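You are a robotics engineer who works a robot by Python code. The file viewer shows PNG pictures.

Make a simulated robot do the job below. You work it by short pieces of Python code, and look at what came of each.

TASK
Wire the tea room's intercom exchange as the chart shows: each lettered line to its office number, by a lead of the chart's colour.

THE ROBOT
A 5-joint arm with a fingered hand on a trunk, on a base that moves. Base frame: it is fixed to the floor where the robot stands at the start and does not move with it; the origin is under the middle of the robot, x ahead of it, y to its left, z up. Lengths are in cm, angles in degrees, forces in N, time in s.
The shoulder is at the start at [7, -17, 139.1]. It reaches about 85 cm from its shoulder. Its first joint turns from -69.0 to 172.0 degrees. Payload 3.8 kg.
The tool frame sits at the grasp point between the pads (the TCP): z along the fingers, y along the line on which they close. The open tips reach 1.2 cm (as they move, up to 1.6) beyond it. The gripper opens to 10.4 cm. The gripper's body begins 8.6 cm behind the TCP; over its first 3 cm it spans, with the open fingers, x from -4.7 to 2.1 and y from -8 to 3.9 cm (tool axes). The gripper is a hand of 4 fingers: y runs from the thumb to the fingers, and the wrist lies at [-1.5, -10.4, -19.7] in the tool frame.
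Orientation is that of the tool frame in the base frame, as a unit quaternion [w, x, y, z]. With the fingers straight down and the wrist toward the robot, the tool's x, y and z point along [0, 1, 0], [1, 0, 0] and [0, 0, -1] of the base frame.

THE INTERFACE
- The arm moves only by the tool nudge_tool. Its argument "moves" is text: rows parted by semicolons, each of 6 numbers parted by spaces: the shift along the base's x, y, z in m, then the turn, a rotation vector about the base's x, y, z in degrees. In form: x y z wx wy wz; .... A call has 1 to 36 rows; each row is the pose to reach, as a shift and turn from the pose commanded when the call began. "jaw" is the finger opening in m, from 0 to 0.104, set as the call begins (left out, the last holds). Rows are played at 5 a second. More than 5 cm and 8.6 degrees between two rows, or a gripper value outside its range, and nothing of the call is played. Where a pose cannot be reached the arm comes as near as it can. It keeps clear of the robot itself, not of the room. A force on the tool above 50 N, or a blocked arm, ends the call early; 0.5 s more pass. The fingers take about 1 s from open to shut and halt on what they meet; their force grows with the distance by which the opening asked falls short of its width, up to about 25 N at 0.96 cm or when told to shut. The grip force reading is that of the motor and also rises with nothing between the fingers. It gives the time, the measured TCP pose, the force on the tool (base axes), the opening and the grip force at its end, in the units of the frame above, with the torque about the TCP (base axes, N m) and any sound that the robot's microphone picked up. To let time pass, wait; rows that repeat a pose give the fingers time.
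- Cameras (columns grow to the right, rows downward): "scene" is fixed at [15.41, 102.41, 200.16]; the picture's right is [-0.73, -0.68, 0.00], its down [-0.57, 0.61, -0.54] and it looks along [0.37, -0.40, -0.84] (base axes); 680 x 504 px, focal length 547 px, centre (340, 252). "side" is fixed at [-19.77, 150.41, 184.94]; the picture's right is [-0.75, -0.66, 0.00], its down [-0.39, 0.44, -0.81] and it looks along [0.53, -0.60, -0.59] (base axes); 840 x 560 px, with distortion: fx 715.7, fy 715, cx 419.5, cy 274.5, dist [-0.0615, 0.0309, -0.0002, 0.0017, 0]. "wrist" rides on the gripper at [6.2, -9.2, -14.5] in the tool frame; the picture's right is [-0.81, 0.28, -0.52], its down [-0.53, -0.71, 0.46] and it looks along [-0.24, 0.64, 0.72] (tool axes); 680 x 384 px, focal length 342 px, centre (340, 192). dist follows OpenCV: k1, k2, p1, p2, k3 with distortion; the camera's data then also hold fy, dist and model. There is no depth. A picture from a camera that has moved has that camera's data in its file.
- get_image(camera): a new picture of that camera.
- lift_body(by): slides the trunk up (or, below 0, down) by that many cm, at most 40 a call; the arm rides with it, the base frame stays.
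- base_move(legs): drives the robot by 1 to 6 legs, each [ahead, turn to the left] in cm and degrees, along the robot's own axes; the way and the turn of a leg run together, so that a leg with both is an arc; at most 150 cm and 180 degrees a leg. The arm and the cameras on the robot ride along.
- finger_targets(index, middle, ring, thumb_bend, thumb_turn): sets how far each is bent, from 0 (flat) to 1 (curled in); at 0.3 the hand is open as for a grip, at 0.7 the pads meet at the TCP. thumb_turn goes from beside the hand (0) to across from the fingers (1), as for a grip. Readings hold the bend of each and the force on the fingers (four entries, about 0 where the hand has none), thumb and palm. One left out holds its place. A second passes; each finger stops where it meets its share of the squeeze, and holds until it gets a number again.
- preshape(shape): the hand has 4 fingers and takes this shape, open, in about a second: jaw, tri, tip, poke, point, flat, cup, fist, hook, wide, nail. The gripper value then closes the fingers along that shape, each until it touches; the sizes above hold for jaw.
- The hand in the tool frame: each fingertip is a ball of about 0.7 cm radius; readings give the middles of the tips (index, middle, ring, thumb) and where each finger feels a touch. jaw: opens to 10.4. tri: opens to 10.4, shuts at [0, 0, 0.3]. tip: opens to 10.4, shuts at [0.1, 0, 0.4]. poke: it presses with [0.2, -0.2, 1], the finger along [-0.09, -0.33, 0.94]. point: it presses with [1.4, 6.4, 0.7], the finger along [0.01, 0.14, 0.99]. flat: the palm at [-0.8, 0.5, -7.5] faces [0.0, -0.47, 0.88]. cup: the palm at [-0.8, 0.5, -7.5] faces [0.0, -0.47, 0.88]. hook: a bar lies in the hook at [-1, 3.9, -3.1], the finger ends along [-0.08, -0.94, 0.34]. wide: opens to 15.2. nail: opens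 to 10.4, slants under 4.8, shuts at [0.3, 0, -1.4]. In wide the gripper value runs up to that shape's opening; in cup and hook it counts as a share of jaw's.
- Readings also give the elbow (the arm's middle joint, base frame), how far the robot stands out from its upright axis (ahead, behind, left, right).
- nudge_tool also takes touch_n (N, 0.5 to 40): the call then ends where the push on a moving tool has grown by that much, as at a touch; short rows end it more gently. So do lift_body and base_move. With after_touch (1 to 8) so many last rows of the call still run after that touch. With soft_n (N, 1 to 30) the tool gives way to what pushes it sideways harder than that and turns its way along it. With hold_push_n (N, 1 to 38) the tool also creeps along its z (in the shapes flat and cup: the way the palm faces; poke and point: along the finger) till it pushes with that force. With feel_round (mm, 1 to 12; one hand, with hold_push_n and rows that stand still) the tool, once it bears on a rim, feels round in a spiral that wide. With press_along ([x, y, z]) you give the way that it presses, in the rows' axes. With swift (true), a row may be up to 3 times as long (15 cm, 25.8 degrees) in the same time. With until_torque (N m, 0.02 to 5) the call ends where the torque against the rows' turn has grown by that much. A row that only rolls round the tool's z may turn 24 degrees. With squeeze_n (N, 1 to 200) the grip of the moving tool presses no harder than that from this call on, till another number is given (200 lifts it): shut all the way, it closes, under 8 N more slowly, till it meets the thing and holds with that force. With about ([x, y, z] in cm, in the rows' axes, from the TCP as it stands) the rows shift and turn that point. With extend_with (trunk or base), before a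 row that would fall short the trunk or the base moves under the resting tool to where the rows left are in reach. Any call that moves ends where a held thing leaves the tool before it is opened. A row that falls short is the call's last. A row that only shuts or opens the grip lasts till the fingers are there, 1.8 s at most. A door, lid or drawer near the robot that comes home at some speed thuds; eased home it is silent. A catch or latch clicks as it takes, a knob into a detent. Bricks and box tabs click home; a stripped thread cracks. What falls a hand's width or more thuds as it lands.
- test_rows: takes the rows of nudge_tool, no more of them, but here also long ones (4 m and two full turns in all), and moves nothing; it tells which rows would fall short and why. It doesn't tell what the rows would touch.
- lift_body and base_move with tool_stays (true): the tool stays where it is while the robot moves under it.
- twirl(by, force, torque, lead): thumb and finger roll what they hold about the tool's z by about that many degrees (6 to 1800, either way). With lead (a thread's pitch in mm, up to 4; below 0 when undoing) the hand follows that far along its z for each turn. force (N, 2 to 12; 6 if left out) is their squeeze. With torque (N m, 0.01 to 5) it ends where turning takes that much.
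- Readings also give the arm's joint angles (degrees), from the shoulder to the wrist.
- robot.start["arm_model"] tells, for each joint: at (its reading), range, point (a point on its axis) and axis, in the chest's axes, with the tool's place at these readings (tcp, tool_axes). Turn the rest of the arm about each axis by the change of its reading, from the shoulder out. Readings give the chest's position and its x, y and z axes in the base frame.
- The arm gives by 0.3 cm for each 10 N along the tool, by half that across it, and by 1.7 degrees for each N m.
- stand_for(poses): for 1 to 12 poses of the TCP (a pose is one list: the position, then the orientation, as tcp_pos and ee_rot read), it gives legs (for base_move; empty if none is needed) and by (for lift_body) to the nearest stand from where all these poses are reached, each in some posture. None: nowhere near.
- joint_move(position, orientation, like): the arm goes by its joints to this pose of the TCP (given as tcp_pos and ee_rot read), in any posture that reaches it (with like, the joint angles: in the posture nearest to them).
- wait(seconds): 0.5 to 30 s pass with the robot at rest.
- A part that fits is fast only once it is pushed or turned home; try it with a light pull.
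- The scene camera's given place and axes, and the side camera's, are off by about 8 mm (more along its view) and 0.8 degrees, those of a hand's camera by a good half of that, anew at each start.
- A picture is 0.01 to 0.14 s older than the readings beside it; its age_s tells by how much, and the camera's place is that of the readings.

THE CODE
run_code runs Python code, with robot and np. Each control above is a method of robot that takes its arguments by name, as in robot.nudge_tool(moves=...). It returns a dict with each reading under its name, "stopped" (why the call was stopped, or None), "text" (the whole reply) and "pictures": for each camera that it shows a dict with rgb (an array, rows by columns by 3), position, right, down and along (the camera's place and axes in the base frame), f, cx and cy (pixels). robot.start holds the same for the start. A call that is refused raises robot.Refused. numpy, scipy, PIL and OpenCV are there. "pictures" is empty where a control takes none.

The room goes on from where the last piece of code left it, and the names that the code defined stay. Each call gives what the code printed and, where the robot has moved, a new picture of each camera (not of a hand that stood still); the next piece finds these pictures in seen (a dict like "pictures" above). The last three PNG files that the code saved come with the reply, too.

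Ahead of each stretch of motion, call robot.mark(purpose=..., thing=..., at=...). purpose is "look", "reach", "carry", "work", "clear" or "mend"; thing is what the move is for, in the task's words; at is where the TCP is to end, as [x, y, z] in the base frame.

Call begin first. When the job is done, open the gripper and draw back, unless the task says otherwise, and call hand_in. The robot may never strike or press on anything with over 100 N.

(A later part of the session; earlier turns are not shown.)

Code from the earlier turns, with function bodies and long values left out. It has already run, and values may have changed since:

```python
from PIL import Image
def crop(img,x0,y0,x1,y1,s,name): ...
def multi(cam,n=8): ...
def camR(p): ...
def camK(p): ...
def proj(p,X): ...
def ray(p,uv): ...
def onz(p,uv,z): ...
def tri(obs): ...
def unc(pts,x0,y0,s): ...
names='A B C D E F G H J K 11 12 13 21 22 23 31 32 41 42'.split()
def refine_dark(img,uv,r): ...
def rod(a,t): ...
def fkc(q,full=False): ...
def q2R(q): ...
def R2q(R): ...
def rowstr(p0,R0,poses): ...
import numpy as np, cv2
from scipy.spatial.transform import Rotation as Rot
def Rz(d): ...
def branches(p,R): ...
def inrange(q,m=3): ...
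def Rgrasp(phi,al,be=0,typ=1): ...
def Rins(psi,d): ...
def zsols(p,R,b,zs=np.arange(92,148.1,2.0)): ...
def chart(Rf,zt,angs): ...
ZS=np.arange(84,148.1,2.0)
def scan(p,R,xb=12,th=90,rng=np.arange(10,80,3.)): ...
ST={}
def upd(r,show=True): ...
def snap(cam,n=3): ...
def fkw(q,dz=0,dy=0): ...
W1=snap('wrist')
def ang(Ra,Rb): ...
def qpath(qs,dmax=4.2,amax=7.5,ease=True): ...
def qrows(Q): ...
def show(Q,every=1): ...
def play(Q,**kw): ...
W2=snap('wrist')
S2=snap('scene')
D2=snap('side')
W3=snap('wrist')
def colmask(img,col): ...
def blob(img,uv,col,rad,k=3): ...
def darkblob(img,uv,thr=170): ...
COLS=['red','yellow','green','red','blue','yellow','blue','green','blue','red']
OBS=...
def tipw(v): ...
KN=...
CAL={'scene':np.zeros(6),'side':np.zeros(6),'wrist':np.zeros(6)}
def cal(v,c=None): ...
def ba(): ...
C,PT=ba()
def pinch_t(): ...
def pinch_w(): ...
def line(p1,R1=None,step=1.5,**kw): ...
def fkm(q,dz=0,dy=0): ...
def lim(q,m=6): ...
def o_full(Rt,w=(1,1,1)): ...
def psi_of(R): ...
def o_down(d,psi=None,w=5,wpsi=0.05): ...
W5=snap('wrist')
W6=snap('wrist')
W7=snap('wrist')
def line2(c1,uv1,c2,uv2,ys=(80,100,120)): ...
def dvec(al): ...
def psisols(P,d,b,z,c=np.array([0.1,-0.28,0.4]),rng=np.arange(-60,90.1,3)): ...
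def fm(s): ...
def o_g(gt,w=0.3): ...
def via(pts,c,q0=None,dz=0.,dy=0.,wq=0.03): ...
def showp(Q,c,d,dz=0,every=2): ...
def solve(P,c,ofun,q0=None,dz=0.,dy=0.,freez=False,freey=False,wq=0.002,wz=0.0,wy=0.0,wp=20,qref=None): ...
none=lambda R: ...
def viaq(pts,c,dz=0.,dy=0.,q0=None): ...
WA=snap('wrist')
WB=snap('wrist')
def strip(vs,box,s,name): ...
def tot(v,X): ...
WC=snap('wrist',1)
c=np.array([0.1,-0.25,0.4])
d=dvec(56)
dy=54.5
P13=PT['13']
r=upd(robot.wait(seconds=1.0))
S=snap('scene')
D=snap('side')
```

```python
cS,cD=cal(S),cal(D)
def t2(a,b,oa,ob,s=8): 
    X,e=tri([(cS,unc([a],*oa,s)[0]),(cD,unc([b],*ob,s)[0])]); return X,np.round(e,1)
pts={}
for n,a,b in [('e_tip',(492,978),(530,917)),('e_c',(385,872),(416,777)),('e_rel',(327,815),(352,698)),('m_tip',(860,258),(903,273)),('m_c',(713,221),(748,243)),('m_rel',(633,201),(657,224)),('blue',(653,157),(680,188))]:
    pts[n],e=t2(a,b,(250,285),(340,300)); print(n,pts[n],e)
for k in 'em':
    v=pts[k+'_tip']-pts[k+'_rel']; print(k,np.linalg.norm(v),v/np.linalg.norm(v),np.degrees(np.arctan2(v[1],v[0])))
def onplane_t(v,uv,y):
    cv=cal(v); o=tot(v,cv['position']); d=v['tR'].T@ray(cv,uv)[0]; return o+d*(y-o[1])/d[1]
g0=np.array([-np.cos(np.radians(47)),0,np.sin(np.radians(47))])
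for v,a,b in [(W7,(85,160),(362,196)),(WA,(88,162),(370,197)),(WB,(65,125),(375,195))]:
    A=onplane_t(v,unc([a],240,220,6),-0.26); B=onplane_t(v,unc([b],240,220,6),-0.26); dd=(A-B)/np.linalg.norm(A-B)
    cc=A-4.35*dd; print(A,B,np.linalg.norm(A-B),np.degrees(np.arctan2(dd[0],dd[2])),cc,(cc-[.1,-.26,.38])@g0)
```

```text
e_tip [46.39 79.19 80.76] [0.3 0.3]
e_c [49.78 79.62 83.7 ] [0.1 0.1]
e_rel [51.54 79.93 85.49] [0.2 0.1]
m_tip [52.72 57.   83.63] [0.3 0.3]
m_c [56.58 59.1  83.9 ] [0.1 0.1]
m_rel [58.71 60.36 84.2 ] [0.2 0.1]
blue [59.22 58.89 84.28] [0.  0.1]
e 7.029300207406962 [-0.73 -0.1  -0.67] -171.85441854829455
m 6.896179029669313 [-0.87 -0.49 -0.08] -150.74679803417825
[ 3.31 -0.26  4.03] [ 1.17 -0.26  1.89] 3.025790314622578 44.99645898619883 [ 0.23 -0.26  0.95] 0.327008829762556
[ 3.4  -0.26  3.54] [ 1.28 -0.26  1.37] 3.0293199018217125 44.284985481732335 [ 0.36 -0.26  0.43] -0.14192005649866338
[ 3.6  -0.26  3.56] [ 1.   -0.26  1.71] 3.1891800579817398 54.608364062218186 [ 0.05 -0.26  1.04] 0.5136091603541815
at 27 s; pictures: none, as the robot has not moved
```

```python
for v in (W1,W2,W3,W5,W6,W7,WA,WB): print(tot(v,v['position']), np.round(camR(v)@v['tR'],3).ravel())
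WPOS=np.mean([tot(v,v['position']) for v in (W1,W2,W3,W5,W6,W7)],0)
WROT=Rot.from_matrix([camR(v)@v['tR'] for v in (W1,W2,W3,W5,W6,W7)]).mean().as_matrix()
lib10=r'''
def wcam_t():
    v=dict(cam='wrist',position=WPOS,right=WROT[0],down=WROT[1],along=WROT[2],f=341.5,cx=340.,cy=192.); return cal(v)
def Rfrom(dw,al,be=0):
    """tool turn for a plug pointing along dw (world), alpha al, pinch line level (+ roll be)"""
    D=np.array(dw,float); D/=np.linalg.norm(D); G=np.array([0,0,-1.]); G=G-D*(G@D); G/=np.linalg.norm(G)
    a=np.radians(al); d=np.array([np.sin(a),0,np.cos(a)]); g=rod(d,np.radians(be))@np.array([-np.cos(a),0,np.sin(a)])
    return np.array([D,G,np.cross(D,G)]).T@np.array([d,g,np.cross(d,g)])
'''
exec(lib10)
de=pts['e_tip']-pts['e_rel']; de/=np.linalg.norm(de)
R=Rfrom(de,42); tgt=np.array([49.99,79.65,83.76]); c=np.array([0.05,-0.15,0.38])
for yb in range(20,55,4):
    print(yb,[(round(z,1),np.round(q)) for z,q in zsols(tgt-R@c,R,(11,yb,90.8),ZS)])
```

```text
[  6.13  -9.24 -14.6 ] [-0.81  0.28 -0.52 -0.53 -0.71  0.46 -0.24  0.64  0.73]
[  6.21  -9.17 -14.44] [-0.81  0.28 -0.52 -0.53 -0.71  0.46 -0.24  0.65  0.72]
[  6.27  -9.16 -14.65] [-0.81  0.27 -0.52 -0.53 -0.71  0.46 -0.24  0.64  0.72]
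[  6.17  -9.02 -14.37] [-0.81  0.28 -0.52 -0.54 -0.71  0.45 -0.24  0.65  0.72]
[  6.19  -9.24 -14.48] [-0.81  0.28 -0.52 -0.53 -0.71  0.46 -0.24  0.65  0.72]
[  6.19  -9.24 -14.49] [-0.81  0.28 -0.52 -0.53 -0.71  0.46 -0.24  0.65  0.72]
[  6.34  -9.03 -14.64] [-0.81  0.27 -0.52 -0.53 -0.71  0.46 -0.24  0.64  0.72]
[  6.15  -9.22 -14.57] [-0.81  0.27 -0.52 -0.53 -0.71  0.46 -0.24  0.64  0.73]
20 [(104.0, array([-44., 136.,  83.,  20., 135.]))]
24 [(110.2, array([-46., 130.,  92.,  10., 128.]))]
28 [(114.9, array([-48., 123.,  98.,   3., 121.]))]
32 [(118.7, array([-49., 115., 103.,  -3., 113.]))]
36 [(122.1, array([-51., 108., 106.,  -7., 105.]))]
40 [(125.2, array([-52.,  99., 108.,  -9.,  97.]))]
44 [(128.2, array([-54.,  90., 109., -10.,  88.]))]
48 [(131.1, array([-55.,  82., 109., -10.,  79.]))]
52 [(133.9, array([-56.,  73., 107.,  -8.,  71.]))]
at 27 s; pictures: none, as the robot has not moved
```

```python
lib11=r'''
WPOS=np.array([6.19,-9.24,-14.49])
WROT=Rot.from_matrix([camR(v)@v['tR'] for v in (W6,W7)]).mean().as_matrix()
def snap(cam,n=1):
    ims=[]
    for i in range(n):
        p=robot.get_image(camera=cam)['pictures'][cam]; ims.append(p['rgb'].astype(np.float32))
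    p=dict(p); p['rgb']=np.clip(np.mean(ims,0)+.5,0,255).astype(np.uint8); p['cam']=cam
    if cam=='wrist':
        p['tR']=Rot.from_matrix(camR(p).T@WROT).as_matrix(); p['tp']=p['position']-p['tR']@WPOS
    else: p['tp']=ST['p'].copy(); p['tR']=ST['R'].copy()
    p['tips']=ST['tips'].copy()
    return p
def drive(y,th=90.9):
    """straight along the table to base y, trimming the heading on the way"""
    return upd(robot.base_move(legs=[[float(y-ST['b'][1]),float(th-ST['b'][2]) if abs(th-ST['b'][2])>.4 else 0.]]))
'''
exec(lib11)
robot.mark(purpose='mend',thing='fallen red lead, its plug at the table edge',at=[50.0,79.7,84.1])
r=drive(40)
q,dz,_,cost=solve(tgt,c,o_full(R),q0=[-52,99,108,-9,97],dz=-7,freez=True); print(q,dz,cost)
Q=qpath([ST['q'],q]); showp(Q,c,dvec(42),0,3)
```

```text
t28.9 p[ 45.24  70.65 130.53] q[ 21.3  49.9 127.5 -57.8  67.7] b[11.17 11.48 90.8 ] z131.97 F[-0.1 -0.3  0. ] w0.00 g25.6 STOP: stopped in leg 1: the held thing left the tool; the commanded pose is now the measured one
   > stopped in leg 1: the held thing left the tool; the commanded pose is now the measured one
[-34.97 143.    82.28   5.38 150.84] -41.933671358762126 348.5971496934845
[ 19  54 125 -55  71] pinch [ 46.9  71.1 129.3] pin [-0.6   0.79 -0.11] psi 89
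[  3  80 113 -38  94] pinch [ 55.6  71.5 125.9] pin [-0.6   0.76 -0.25] psi 88
[-12 105 101 -20 117] pinch [ 59.1  72.7 126.2] pin [-0.65  0.64 -0.42] psi 90
[-28 131  88  -3 140] pinch [ 55.1  76.7 126.7] pin [-0.7   0.43 -0.57] psi 96
[-35 143  82   5 151] pinch [ 50.2  79.2 125.7] pin [-0.71  0.31 -0.63] psi 101
at 29 s; pictures: scene, wrist, side
```

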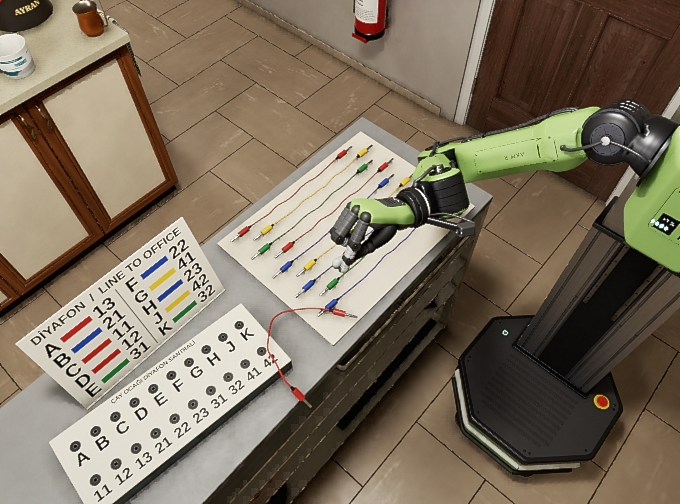

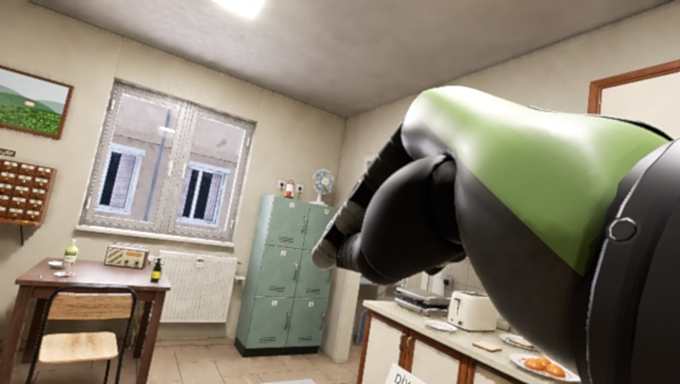

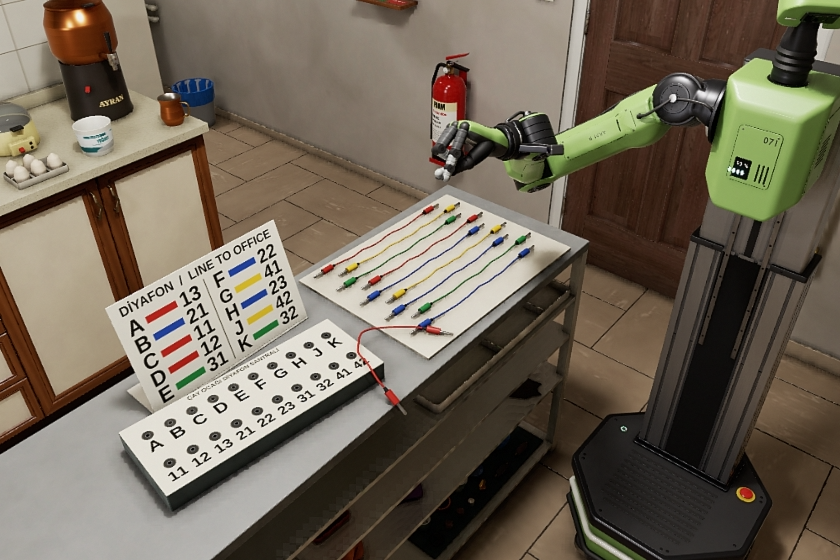

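```python
dy=40-ST['b'][1]
q,dz,_,cost=solve(tgt,c,o_full(R),q0=[-52,99,108,-9,97],dz=-7,dy=dy,freez=True); print(q,dz,cost)
Q=qpath([ST['q'],q]); showp(Q,c,dvec(42),0,3)
assert cost<.1 and dz<-5
r=play(Q,jaw=0.028,squeeze_n=5); print(ST['tips'])
r=drive(40)
W=snap('wrist'); print(pinch_w())
crop(W['rgb'],140,130,440,384,4,'a.png')
```

```text
[-51.97  99.36 108.01  -8.91  97.01] -6.7577341764562275 2.842782847921341e-07
[ 18  52 127 -56  69] pinch [ 45.7  70.9 128.4] pin [-0.61  0.78 -0.13] psi 89
[  0  64 122 -44  76] pinch [ 48.5  69.3 117.1] pin [-0.64  0.68 -0.36] psi 89
[-19  77 117 -31  84] pinch [ 50.2  64.9 106.4] pin [-0.68  0.48 -0.56] psi 92
[-37  89 112 -19  91] pinch [50.7 58.1 96.8] pin [-0.72  0.17 -0.68] psi 104
[-52  99 108  -9  97] pinch [50.4 51.1 90.5] pin [-0.73 -0.1  -0.67] psi -172
[-52  99 108  -9  97] pinch [50.4 51.1 90.5] pin [-0.73 -0.1  -0.67] psi -172
t34.1 p[50.39 51.33 90.93] q[-52.   99.3 107.9  -8.6  97.1] b[11.17 11.48 90.8 ] z131.95 F[ 0.  -1.1  0. ] w2.77 g0.2 
   > joints allow a turn about the tool's z of: [10.0, 0.0]
[[-0.01  2.17  0.38]
 [-0.87 -0.4  -4.7 ]
 [-2.44 -0.71 -5.53]
 [-0.01 -2.26  0.27]]
t36.5 p[50.21 79.45 90.92] q[-52.   99.3 108.   -8.7  97.1] b[10.88 39.61 90.6 ] z131.89 F[ 0.2  0.1 -0.1] w2.77 g0.1 
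[50.19 79.4  90.6 ]
at 36 s; pictures: scene, wrist, side, a.png
```

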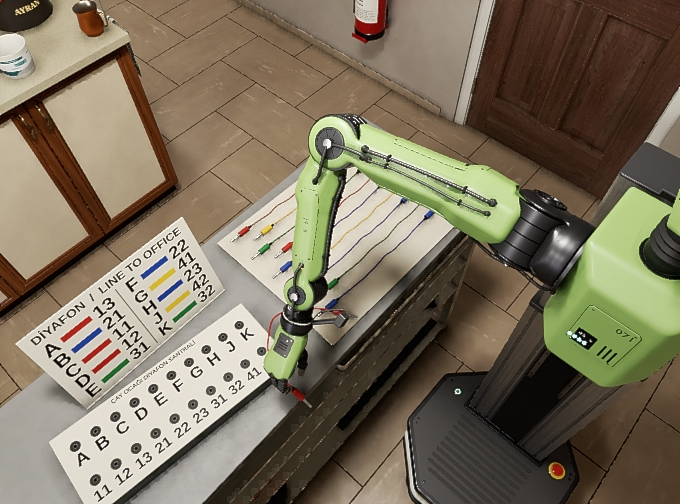

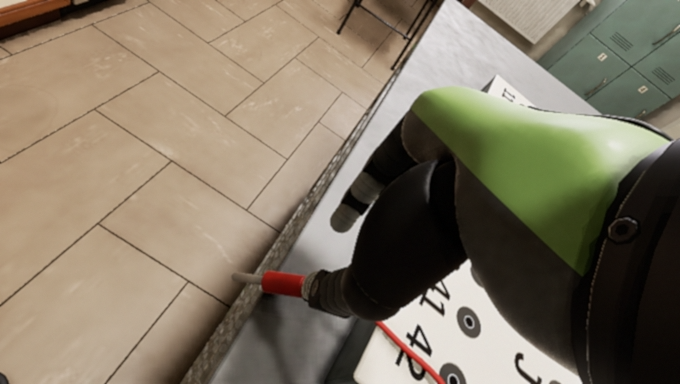

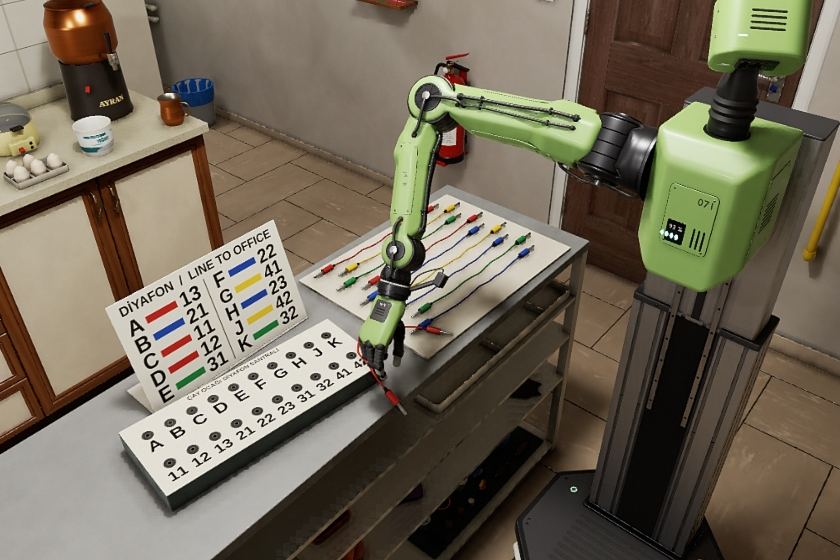

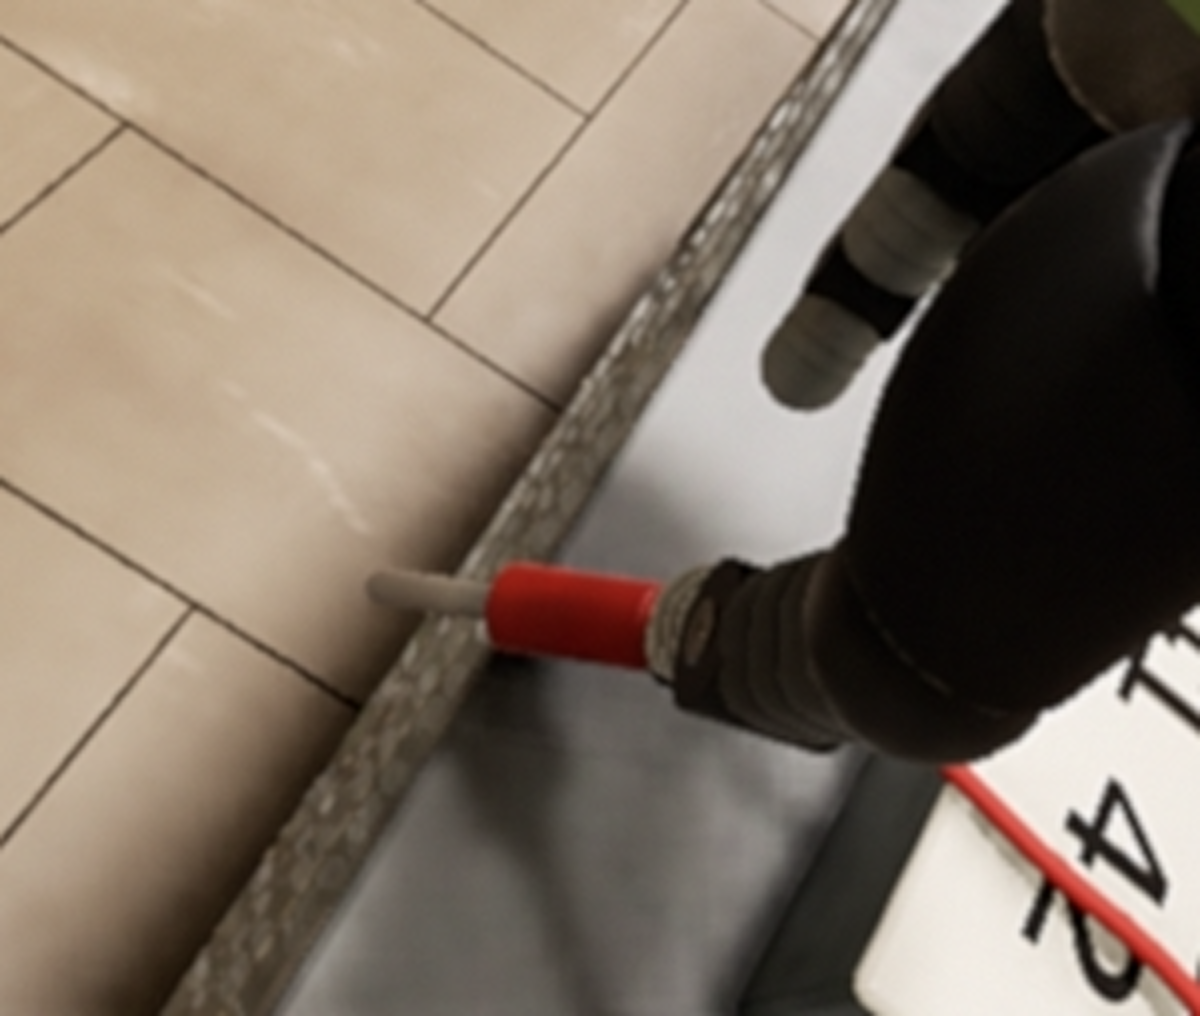

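```python
cW=cal(W)
for n,a,b,w in [('e_tip',(492,978),(530,917),(367,587)),('e_c',(385,872),(416,777),(574,615))]:
    X,e=tri([(cS,unc([a],250,285,8)[0]),(cD,unc([b],340,300,8)[0]),(cW,unc([w],140,130,4)[0]),(cW,unc([w],140,130,4)[0])]); print(n,X,np.round(e,1)); pts[n]=X
print(proj(cW,[PT['41'],PT['42']]), darkblob(W['rgb'],(468,321)))
print(W['tp']-ST['p'])
```

```text
e_tip [46.49 79.04 80.47] [0.4 0.6 0.5 0.5]
e_c [49.79 79.51 83.5 ] [0.3 0.6 1.2 1.2]
[[468.79 318.77]
 [452.87 378.  ]] (array([468.29, 321.95]), np.int32(544))
[ 0.13  0.04 -0.09]
at 36 s; pictures: none, as the robot has not moved
```

```python
WE=W
OBS.append((WE,'41',darkblob(W['rgb'],(468,321))[0],.6))
for v in (W5,W6):
    cv=cal(v)
    for i in (0,1,2,3,4,6,8):
        u=proj(cv,PT['p%d'%i])[0]; b=blob(v['rgb'],u,COLS[i],5,5)
        if b is not None and u[1]>8: OBS.append((v,'p%d'%i,b,1.0)); print(i,b-u,end='; ')
    for n in ('K','J','42','41'):
        u=proj(cv,PT[n])[0]
        if u[0]>15:
            o=darkblob(v['rgb'],u)
            if o is not None and np.linalg.norm(o[0]-u)<4: OBS.append((v,n,o[0],.5)); print(n,o[0]-u,end='; ')
OBS.append((W6,'matNL',np.array([144.5,274.]),.8)); OBS.append((W5,'matNL',np.array([161.5,289.]),.8))
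def refix(v):
    v['tR']=Rot.from_matrix(camR(v).T@WROT).as_matrix(); v['tp']=v['position']-v['tR']@WPOS
for v in (W1,W2,W3,W5,W6,W7): refix(v)
for v in (S2,D2): v['tp']=W2['tp']; v['tR']=W2['tR']
KN=KN[:4]+[(S2,tipw(S2)[0],KN[4][2],.8),(S2,tipw(S2)[3],KN[5][2],.8),(D2,tipw(D2)[0],KN[6][2],.8),(D2,tipw(D2)[3],KN[7][2],.8),
   (W3,tipw(W3)[0],KN[8][2],1.5),(W1,tipw(W1)[0],KN[10][2],1.5),(WE,tipw(WE)[0],unc([(806,364)],140,130,4)[0],1.0)]
C,PT=ba(); CAL.update(C); print(); print([round(PT['p%d'%i][2],2) for i in range(10)],PT['p9'],PT['matNL'])
cS,cD,cW=cal(S),cal(D),cal(W)
for n,a,b,w in [('e_tip',(492,978),(530,917),(367,587)),('e_c',(385,872),(416,777),(574,615))]:
    X,e=tri([(cS,unc([a],250,285,8)[0]),(cD,unc([b],340,300,8)[0]),(cW,unc([w],140,130,4)[0]),(cW,unc([w],140,130,4)[0])]); print(n,X,np.round(e,1)); pts[n]=X
```

```text
0 [-1.3   1.83]; 1 [-0.13  1.63]; 2 [-1.07  2.17]; 3 [-0.33  2.52]; 4 [-1.82  1.48]; 6 [-3.2   0.86]; 8 [-1.4  -0.03]; K [0.7  0.69]; J [0.64 0.76]; 42 [0.97 0.6 ]; 41 [1.02 0.65]; 1 [-0.68  0.91]; 2 [-1.54  1.18]; 3 [-0.76  1.81]; 4 [-2.33  0.32]; 6 [-4.33  0.24]; 8 [-3.43 -0.06]; K [-1.66 -0.58]; J [-1.57 -0.77]; 42 [-2.29 -0.54]; 41 [-2.31 -0.63]; cost 36.87017606649364 462
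{'scene': array([-0.15, -0.42,  0.16, -0.4 ,  0.01, -0.38]), 'side': array([ 0.27, -0.4 , -0.4 , -0.33, -0.11, -0.42]), 'wrist': array([ 0.41,  0.24, -0.13,  0.26, -0.  ,  0.18])}
grid [ 65.72 119.09  87.14   5.76   4.49   8.49] sd [0.11 0.18 0.1  0.08 0.01 0.03] wrist sd [0.05 0.06 0.09 0.08 0.08 0.08]
[[-0.01  0.   -0.01  0.01  0.02 -0.03]
 [-0.    0.01  0.02  0.   -0.02  0.  ]
 [-0.02  0.01  0.    0.08  0.06 -0.02]
 [ 0.01 -0.01  0.   -0.03 -0.01  0.01]
 [-0.01 -0.01 -0.05 -0.06  0.04 -0.01]
 [ 0.04  0.01  0.02  0.01 -0.12  0.05]]
big wrist 11 [-0.57  1.19]
big wrist 12 [-0.01  1.92]
big wrist matNL [-1.04  0.87]
big wrist panFL [-1.38  0.27]
big wrist p0 [ 0.69 -1.38]
big wrist p2 [ 0.48 -1.4 ]
big wrist p3 [ 0.19 -1.31]
big wrist p4 [ 0.82 -1.07]
big wrist 42 [-1.19 -0.58]
big wrist 41 [-1.24 -0.66]
big wrist p4 [1.31 0.09]
big wrist p6 [1.37 0.05]
big wrist p8 [2.19 0.03]
big wrist K [1.46 0.63]
big wrist J [1.37 0.78]
big wrist 42 [2.08 0.57]
big wrist 41 [2.09 0.62]
big wrist matNL [2.84 0.74]
big wrist matNL [-2.48 -1.17]
kn scene [ 0.32 -0.19]; kn scene [ 0.45 -0.25]; kn side [-0.03  0.3 ]; kn side [0.17 0.3 ]; kn scene [ 0.05 -0.19]; kn scene [ 0.03 -0.27]; kn side [0.05 0.31]; kn side [0.32 0.11]; kn wrist [0.6  1.31]; kn wrist [-1.    0.48]; kn wrist [ 0.47 -0.22]; 
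[np.float64(83.89), np.float64(83.81), np.float64(83.84), np.float64(83.82), np.float64(83.94), np.float64(83.89), np.float64(83.99), np.float64(83.91), np.float64(84.02), np.float64(83.91)] [55.23 54.44 83.91] [52.32 65.75 82.85]
e_tip [46.53 79.1  80.6 ] [0.3 0.5 0.3 0.3]
e_c [49.81 79.56 83.63] [0.3 0.5 1.2 1.2]
at 36 s; pictures: none, as the robot has not moved
```

```python
lib12=r'''
def sync(v):
    ST['p']=v['tp'].copy(); ST['R']=v['tR'].copy()
def trunk(by,**kw): return upd(robot.lift_body(by=float(by),**kw))
def plug_model(tip,d):
    """outline points: tip, body front, body rear, relief end"""
    d=np.array(d)/np.linalg.norm(d); return np.array([tip,tip-2.85*d,tip-5.85*d,tip-6.95*d])
def overlay(v,box,s,name,pts=(),cam=None,tool=()):
    x0,y0,x1,y1=box; im=cv2.resize(v['rgb'][y0:y1,x0:x1],None,fx=s,fy=s,interpolation=cv2.INTER_CUBIC)
    for P,cv,col in ((pts,cal(v),(255,0,255)),(tool,wcam_t(),(0,255,255))):
        if len(P):
            for u in (proj(cv,P)-[x0,y0]+.5)*s-.5: cv2.drawMarker(im,(int(round(u[0])),int(round(u[1]))),col,cv2.MARKER_CROSS,10,1)
    if name: Image.fromarray(im).save(name)
    return im
'''
exec(lib12)
sync(W)
tgt=np.array([50.02,79.59,83.68]); c=np.array([0.03,-0.1,0.36])
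q,dz,_,cost=solve(tgt,c,o_full(R,(.5,.5,.5)),dz=-7,freez=True); print(q,dz,cost)
r=play(qpath([ST['q'],q]))
r=trunk(tgt[2]-(ST['p']+ST['R']@c)[2]+1.2)
r=trunk(tgt[2]-(ST['p']+ST['R']@c)[2],touch_n=2.5)
W=snap('wrist'); print(W['tp']+W['tR']@c)
overlay(W,(230,190,400,320),6,'a.png',tool=plug_model(c+4.5*dvec(42),dvec(42)))
```

```text
[-51.84  99.82 108.38  -8.92  97.42] -7.034750281745253 1.1886519125944824e-06
t37.0 p[49.99 79.72 91.  ] q[-51.9  99.8 108.4  -9.2  97.6] b[10.88 39.61 90.6 ] z132.00 F[0.7 0.1 0.1] w2.77 g0.1 
   > joints allow a turn about the tool's z of: [20.0, 0.0]
t38.2 p[49.96 79.7  85.53] q[-51.8  99.9 108.4  -9.2  97.7] b[10.88 39.61 90.6 ] z126.18 F[-0.5  0.3 -0.3] w2.77 g0.0 
t39.7 p[49.98 79.72 83.99] q[-51.9  99.9 108.4  -9.2  97.7] b[10.88 39.61 90.6 ] z124.71 F[-0.1  0.3 -0.2] w2.77 g0.0 
[49.97 79.63 83.56]
at 40 s; pictures: scene, wrist, side, a.png
```

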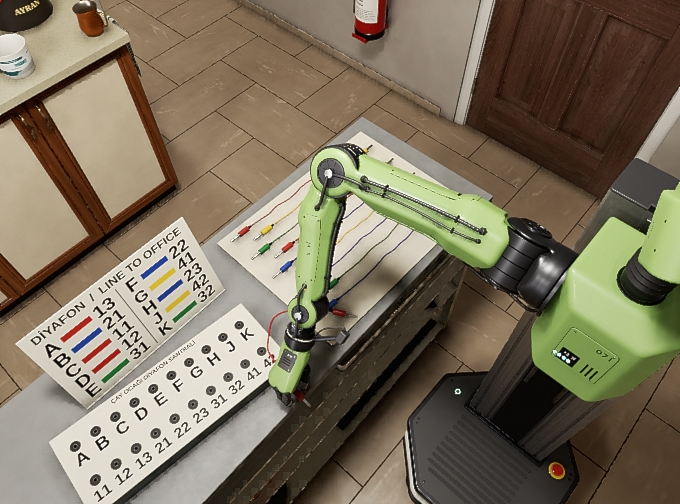

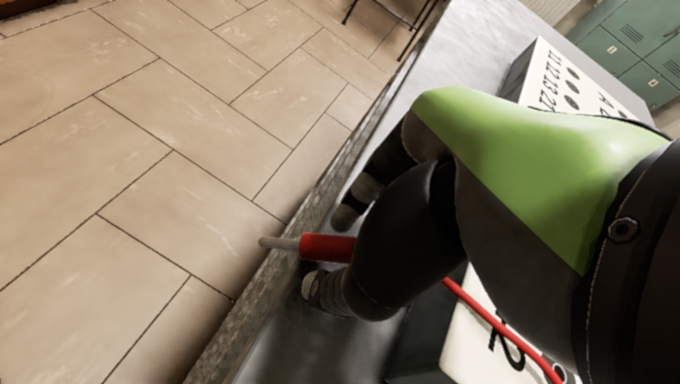

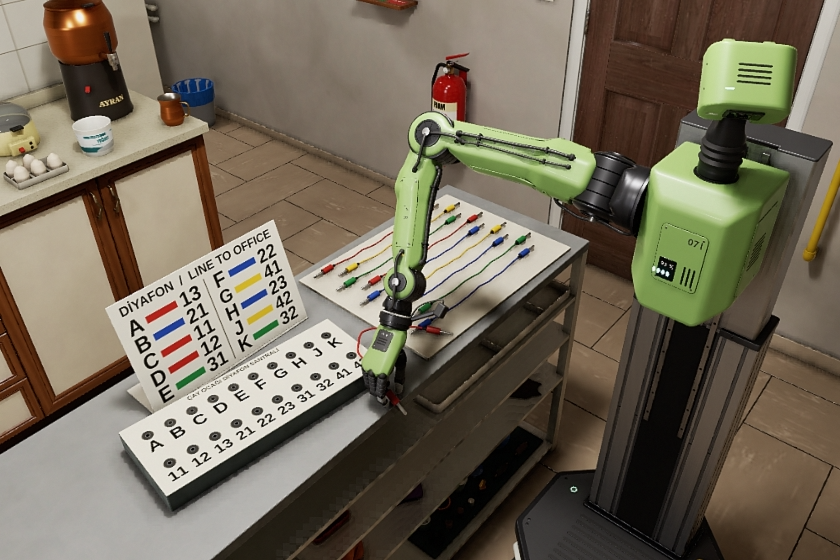

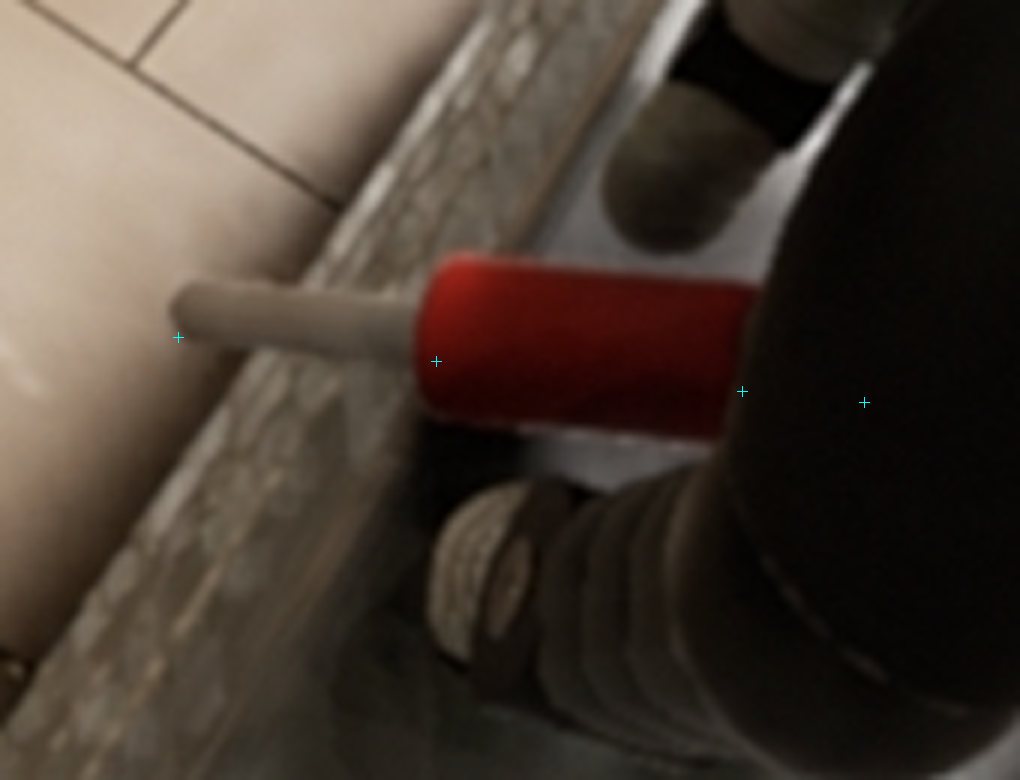

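```python
r=upd(robot.nudge_tool(moves='0 0 0.0012 0 0 0; 0 0 0.0012 0 0 0; 0 0 0.0012 0 0 0; 0 0 0.0012 0 0 0',jaw=0.0,squeeze_n=5)); print(ST['tips'][[0,3]],r['finger forces'])
W=snap('wrist'); c=pinch_t()
overlay(W,(230,190,400,320),6,'a.png',tool=plug_model(c+4.5*dvec(42),dvec(42)))
```

```text
t41.1 p[49.84 79.8  83.97] q[-51.8 100.1 108.5  -9.2  97.9] b[10.88 39.61 90.6 ] z124.73 F[0.7 1.4 2.1] w0.74 g5.5 
   > mean force: [0.07, 0.1, 0.39]
   > touch: [[0.11, 0.75, 0.3], -, -, [-0.04, -0.8, 0.4]]
   > joints allow a turn about the tool's z of: [0.0, -10.0]
[[ 0.15  1.22  0.46]
 [-0.02 -1.34  0.3 ]] [5.7, 0.0, 0.1, 0.0, 5.7, 0.0]
at 41 s; pictures: scene, wrist, side, a.png
```

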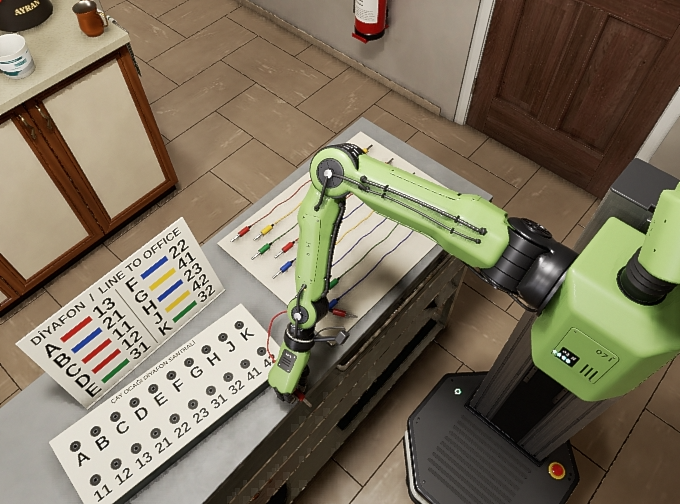

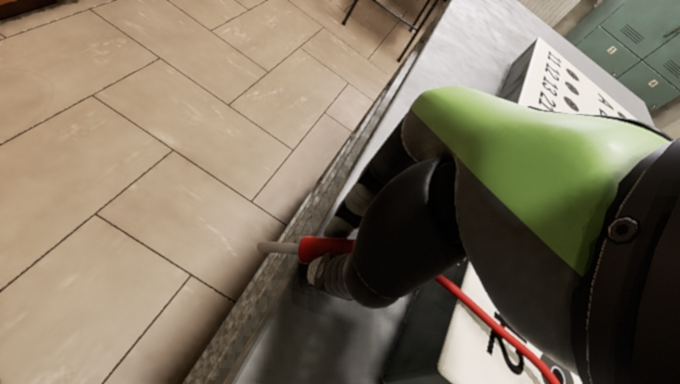

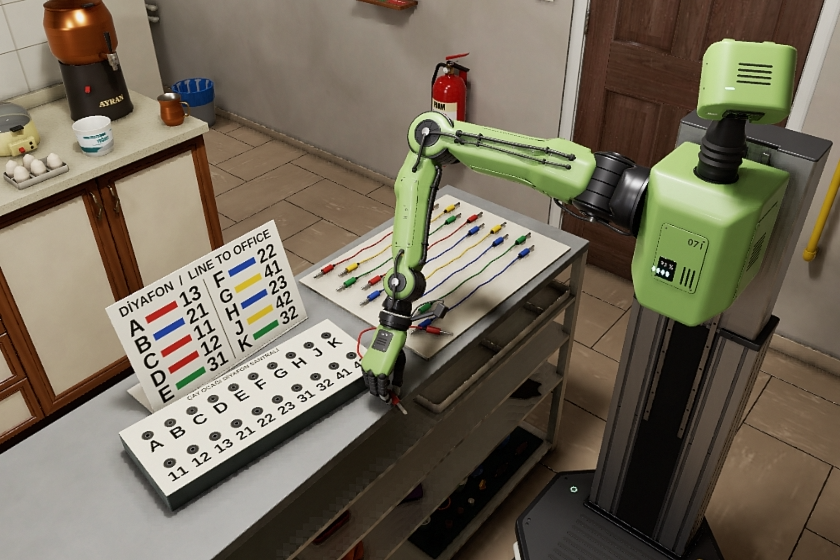

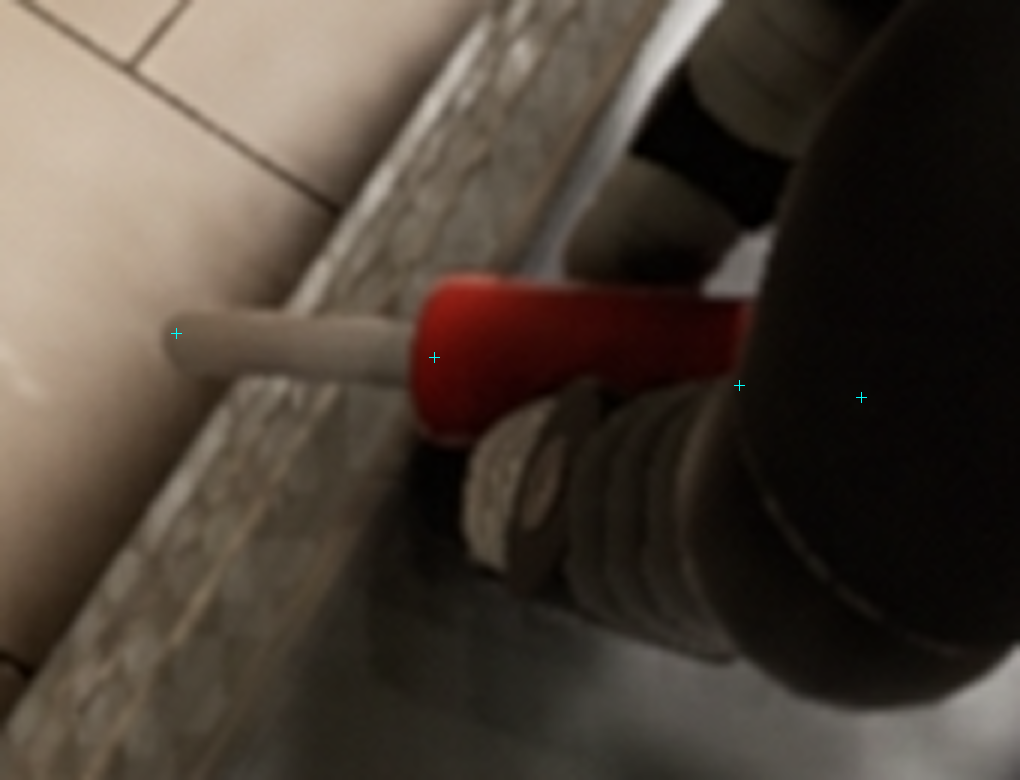

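```python
d=dvec(41); c=pinch_t(); P13=PT['13']
for psi in (50,65,80):
  for dy in (18,22,26,30):
    q,dz,_,cost=solve(P13+[0,0,1.6],c,o_down(d,psi,wpsi=1),q0=[-37,90,80,30,20],dy=dy,dz=-5,freez=True); print(psi,dy,np.round(q),round(ST['cp'][2]+dz,1),round(cost,2))
gi=0.3*np.array([0,1,0])+0.95*d
for dz in (0,5,10):
  for P in ([55,86,119],[55,92,119]):
    q,_,_,cost=solve(np.array(P),c,lambda R:np.r_[o_g(gi,.3)(R),(psi_of(R)-70)*.02],q0=[-37,120,80,30,60],dz=dz); p,R=fkm(q,dz); print(dz,P,np.round(q),round(cost,2),R.T@[0,0,-1],psi_of(R))
```

```text
50 18 [-36. 100.  87.  10.  40.] 117.9 0.0
50 22 [-37.  91.  88.   9.  30.] 123.5 0.0
50 26 [-38.  82.  87.  10.  22.] 128.5 0.0
50 30 [-39.  74.  85.  12.  14.] 133.0 0.0
65 18 [-35. 102.  78.  31.  33.] 115.0 0.0
65 22 [-38.  94.  79.  29.  24.] 121.3 0.0
65 26 [-40.  87.  79.  29.  17.] 126.3 0.0
65 30 [-42.  81.  78.  30.  11.] 130.4 0.0
80 18 [-33. 108.  66.  55.  30.] 107.7 0.0
80 22 [-38. 100.  70.  50.  20.] 116.6 0.0
80 26 [-42.  93.  71.  49.  13.] 122.3 0.0
80 30 [-45.  88.  71.  48.   7.] 126.6 0.0
0 [55, 86, 119] [-35. 124.  55. 107. -10.] 6.65 [0.74 0.15 0.66] 135.49744103506947
0 [55, 92, 119] [-36. 130.  56.  92.  -2.] 0.44 [0.63 0.29 0.72] 115.7669010404805
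5 [55, 86, 119] [-44. 125.  53. 107. -22.] 5.69 [0.74 0.18 0.65] 141.4742191240827
5 [55, 92, 119] [-40. 128.  59.  88.  -7.] 0.47 [0.63 0.29 0.72] 117.19485785182347
10 [55, 86, 119] [-55. 128.  49. 107. -36.] 4.24 [0.72 0.21 0.66] 148.46093903157924
10 [55, 92, 119] [-42. 126.  64.  79.  -8.] 0.41 [0.63 0.3  0.72] 114.07384377291628
at 41 s; pictures: none, as the robot has not moved
```

```python
lib13=r'''
def o_gp(gt,psi,w=.3,wp=.03):
    f=o_g(gt,w); return lambda R:np.r_[f(R),((psi_of(R)-psi+180)%360-180)*wp]
def chain(pts,c,q0=None,dz=0.,dy=0.,wq=0.02):
    qs=[ST['q'] if q0 is None else np.array(q0,float)]
    for e in pts:
        P,o=e[:2]; q,_,_,cost=solve(np.array(P,float),c,o,q0=qs[-1] if len(e)<3 else e[2],dz=dz,dy=dy,wq=wq); qs.append(q)
    return qs
def showp(Q,c,d,dz=0,every=2,dy=0):
    for q in list(Q[::every])+[Q[-1]]:
        p,R=fkm(q,dz,dy); print(np.round(q).astype(int),'pinch',np.round(p+R@c,1),'pin',R@d,'g',R.T@[0,0,-1],'psi %.0f'%psi_of(R))
'''
exec(lib13)
Y=np.array([0,1.,0])
qs=chain([([50.6,80.2,89],o_full(ST['R'],(.1,.1,.1))),([54,85,104],o_g([.35,.35,.87],.1)),([55,92,118.5],o_gp(gi,100,.2,.02),[-36,130,56,92,-2])],c)
Q1=qpath(qs,dmax=3.2); print(len(Q1)); showp(Q1,c,d)
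dy=20.5
qs2=chain([([53,111.5,107],o_gp(.3*Y+.95*d,85,.2,.02)),([57,110.5,97],o_gp(.15*Y+d,65,.3,.02)),(P13+[0,0,6.4],o_down(d,55,wpsi=.02))],c,q0=qs[-1],dy=dy)
Q2=qpath(qs2,dmax=3); print(len(Q2)); showp(Q2,c,d,dy=dy)
```

```text
26
[-52 100 107  -5  99] pinch [49.7 80.  83.9] pin [-0.75 -0.11 -0.65] g [-0.15 -0.    0.99] psi -172
[-50 101  99  13 103] pinch [49.9 80.5 85.6] pin [-0.83 -0.18 -0.53] g [-0.3   0.    0.95] psi -167
[-49 103  91  30 104] pinch [50.4 80.3 88.3] pin [-0.86 -0.29 -0.41] g [-0.42 -0.    0.91] psi -162
[-49 105  84  47  99] pinch [51.3 79.7 91.5] pin [-0.81 -0.45 -0.38] g [-0.45 -0.04  0.89] psi -154
[-49 108  80  57  88] pinch [51.9 79.5 93.7] pin [-0.68 -0.59 -0.44] g [-0.39 -0.11  0.92] psi -151
[-49 111  77  64  76] pinch [52.5 79.6 95.4] pin [-0.53 -0.66 -0.53] g [-0.28 -0.17  0.94] psi -152
[-48 113  75  70  64] pinch [52.9 80.1 97. ] pin [-0.38 -0.68 -0.63] g [-0.15 -0.21  0.97] psi -162
[-48 116  73  75  52] pinch [53.2 81.  98.6] pin [-0.23 -0.64 -0.73] g [-0.   -0.22  0.97] psi 176
[-48 118  71  80  39] pinch [ 53.5  82.2 100.4] pin [-0.1  -0.55 -0.83] g [ 0.15 -0.21  0.97] psi 152
[-48 121  68  84  26] pinch [ 53.8  83.8 102.5] pin [ 0.01 -0.42 -0.91] g [ 0.3  -0.15  0.94] psi 137
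[-47 125  64  88  14] pinch [ 54.2  86.2 105.8] pin [ 0.1  -0.25 -0.96] g [ 0.43 -0.05  0.9 ] psi 128
[-42 127  60  90   5] pinch [ 54.6  89.2 111.2] pin [ 0.16 -0.04 -0.99] g [0.55 0.1  0.83] psi 121
[-37 130  57  92  -1] pinch [ 54.9  91.5 117. ] pin [ 0.2   0.16 -0.97] g [0.62 0.25 0.74] psi 117
[-36 130  56  92  -3] pinch [ 55.   92.  118.5] pin [ 0.21  0.21 -0.96] g [0.63 0.3  0.72] psi 116
16
[-37 130  57  91  -5] pinch [ 54.6 112.5 117.1] pin [ 0.2   0.22 -0.96] g [0.63 0.3  0.72] psi 118
[-42 129  62  86 -11] pinch [ 53.6 112.  111.4] pin [ 0.19  0.22 -0.96] g [0.63 0.29 0.73] psi 122
[-45 125  69  76 -13] pinch [ 53.3 111.5 105.6] pin [ 0.19  0.22 -0.96] g [0.64 0.29 0.71] psi 118
[-44 119  75  63  -4] pinch [ 54.1 110.9 101.4] pin [ 0.2   0.14 -0.97] g [0.65 0.24 0.72] psi 107
[-43 113  79  53   5] pinch [ 55.5 110.5  98.5] pin [ 0.17  0.06 -0.98] g [0.65 0.18 0.74] psi 96
[-42 108  81  44  13] pinch [ 58.2 110.5  96.5] pin [ 0.14  0.01 -0.99] g [0.65 0.14 0.75] psi 84
[-40 103  81  35  20] pinch [ 61.4 110.5  95. ] pin [ 0.1  -0.01 -1.  ] g [0.66 0.1  0.75] psi 73
[-38  97  81  27  27] pinch [ 64.4 110.3  93.8] pin [ 0.02 -0.01 -1.  ] g [0.66 0.02 0.75] psi 64
[-37  96  81  25  29] pinch [ 65.  110.2  93.5] pin [ 0.  0. -1.] g [0.66 0.   0.75] psi 62
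at 41 s; pictures: none, as the robot has not moved
```

```python
robot.mark(purpose='carry',thing='red lead, to office jack 13',at=[64.7,110.2,89.0])
r=play(Q1); V1=snap('wrist'); S1=snap('scene'); D1=snap('side'); print(ST['tips'][[0,3]])
if not r['stopped']:
    r=drive(60.2); V2=snap('wrist'); print(ST['tips'][[0,3]])
    strip([W,V1,V2],(240,220,360,280),5,'a.png')
```

```text
t47.0 p[ 55.12  91.66 118.65] q[-36.4 130.2  55.9  92.6  -3.4] b[10.88 39.61 90.6 ] z124.49 F[-0.4  0.5  0.3] w0.42 g5.2 
   > touch: [[0.13, 0.56, 0.55], -, -, [-0.07, -0.81, 0.42]]
   > joints allow a turn about the tool's z of: [0.0, 0.0]
[[ 0.12  1.08  0.44]
 [ 0.04 -1.38  0.43]]
t49.3 p[ 54.85 112.25 118.81] q[-36.4 130.2  55.9  92.6  -3.4] b[10.65 60.26 90.5 ] z124.57 F[ 0.3 -1.   0.9] w0.42 g4.9 
   > touch: [[0.09, 0.65, 0.44], -, -, [-0.06, -0.86, 0.31]]
[[ 0.12  1.08  0.44]
 [ 0.04 -1.38  0.43]]
at 49 s; pictures: scene, wrist, side, a.png
```

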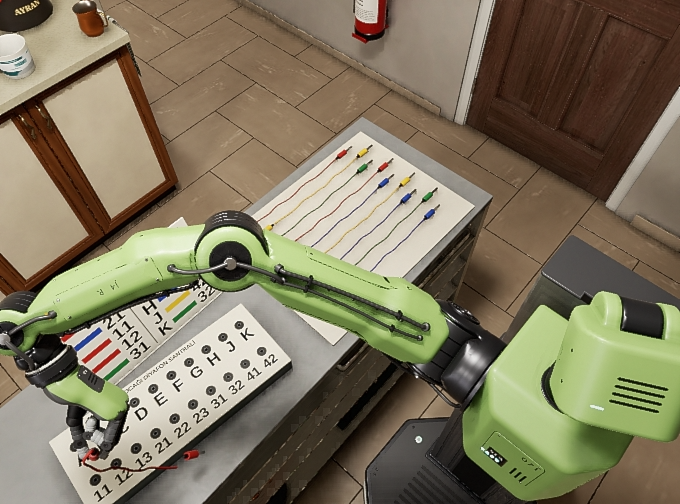

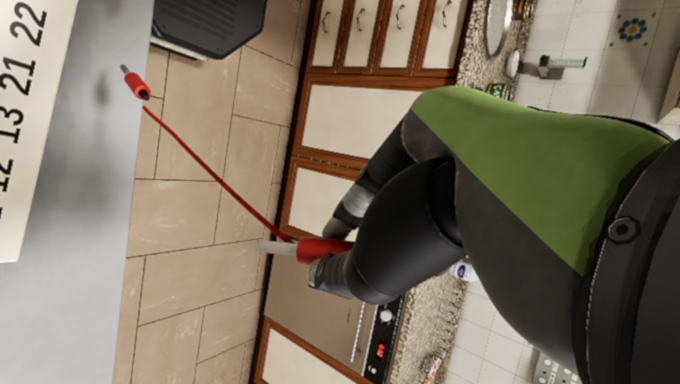

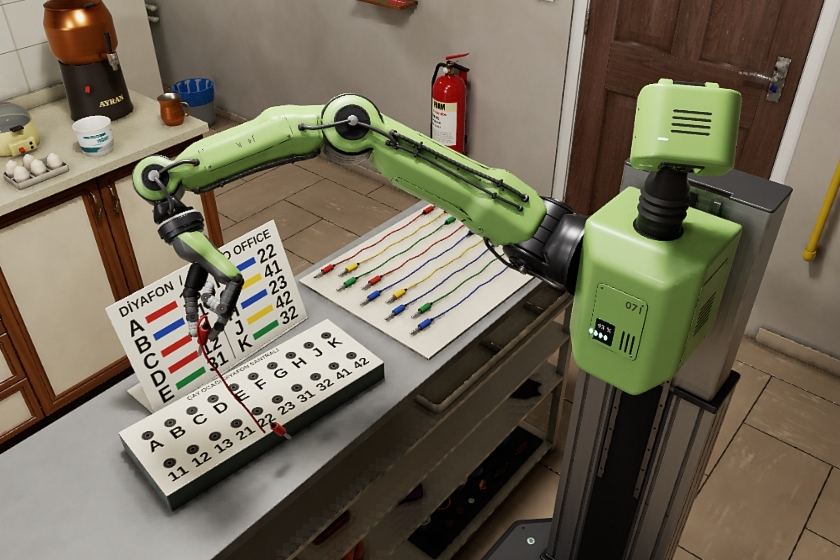

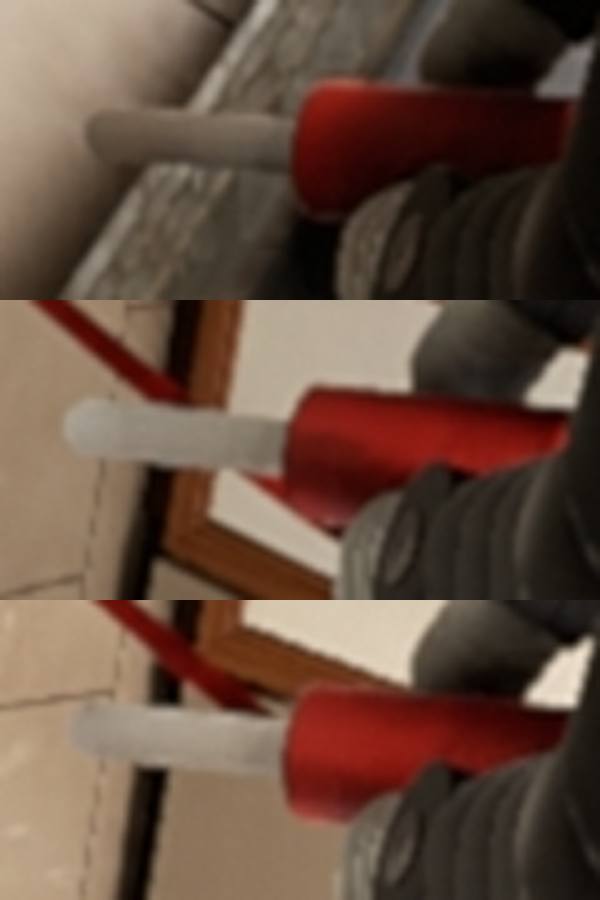

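```python
d=dvec(42); c=pinch_t()
qs2=chain([([50.5,111.5,114],o_gp(.3*Y+.95*d,105,.2,.02)),([51,111,105],o_gp(.3*Y+.95*d,90,.2,.02)),([57,110.5,97],o_gp(.15*Y+d,65,.3,.02)),(P13+[0,0,6.4],o_down(d,55,wpsi=.02))],c)
Q2=qpath(qs2,dmax=2.6); print(len(Q2),np.round(qs2))
r=play(Q2); W=snap('wrist'); print(ST['tips'][[0,3]])
c=pinch_t()
overlay(W,(150,170,380,330),5,'a.png',pts=[PT[n] for n in names],tool=plug_model(c+4.5*d,d))
```

```text
18 [[-36. 130.  56.  93.  -3.]
 [-40. 131.  64.  90. -14.]
 [-46. 127.  70.  77. -17.]
 [-42. 109.  80.  47.   9.]
 [-37.  96.  81.  26.  27.]]
t55.9 p[ 64.39 110.18  93.88] q[-36.7  95.4  80.8  26.3  26.6] b[10.65 60.26 90.5 ] z124.59 F[0.  0.5 0.7] w0.42 g4.9 
   > touch: [[0.1, 0.61, 0.53], -, -, [0.03, -0.84, 0.41]]
   > joints allow a turn about the tool's z of: [0.0, -20.0]
[[ 0.12  1.08  0.44]
 [ 0.04 -1.38  0.43]]
at 56 s; pictures: scene, wrist, side, a.png
```

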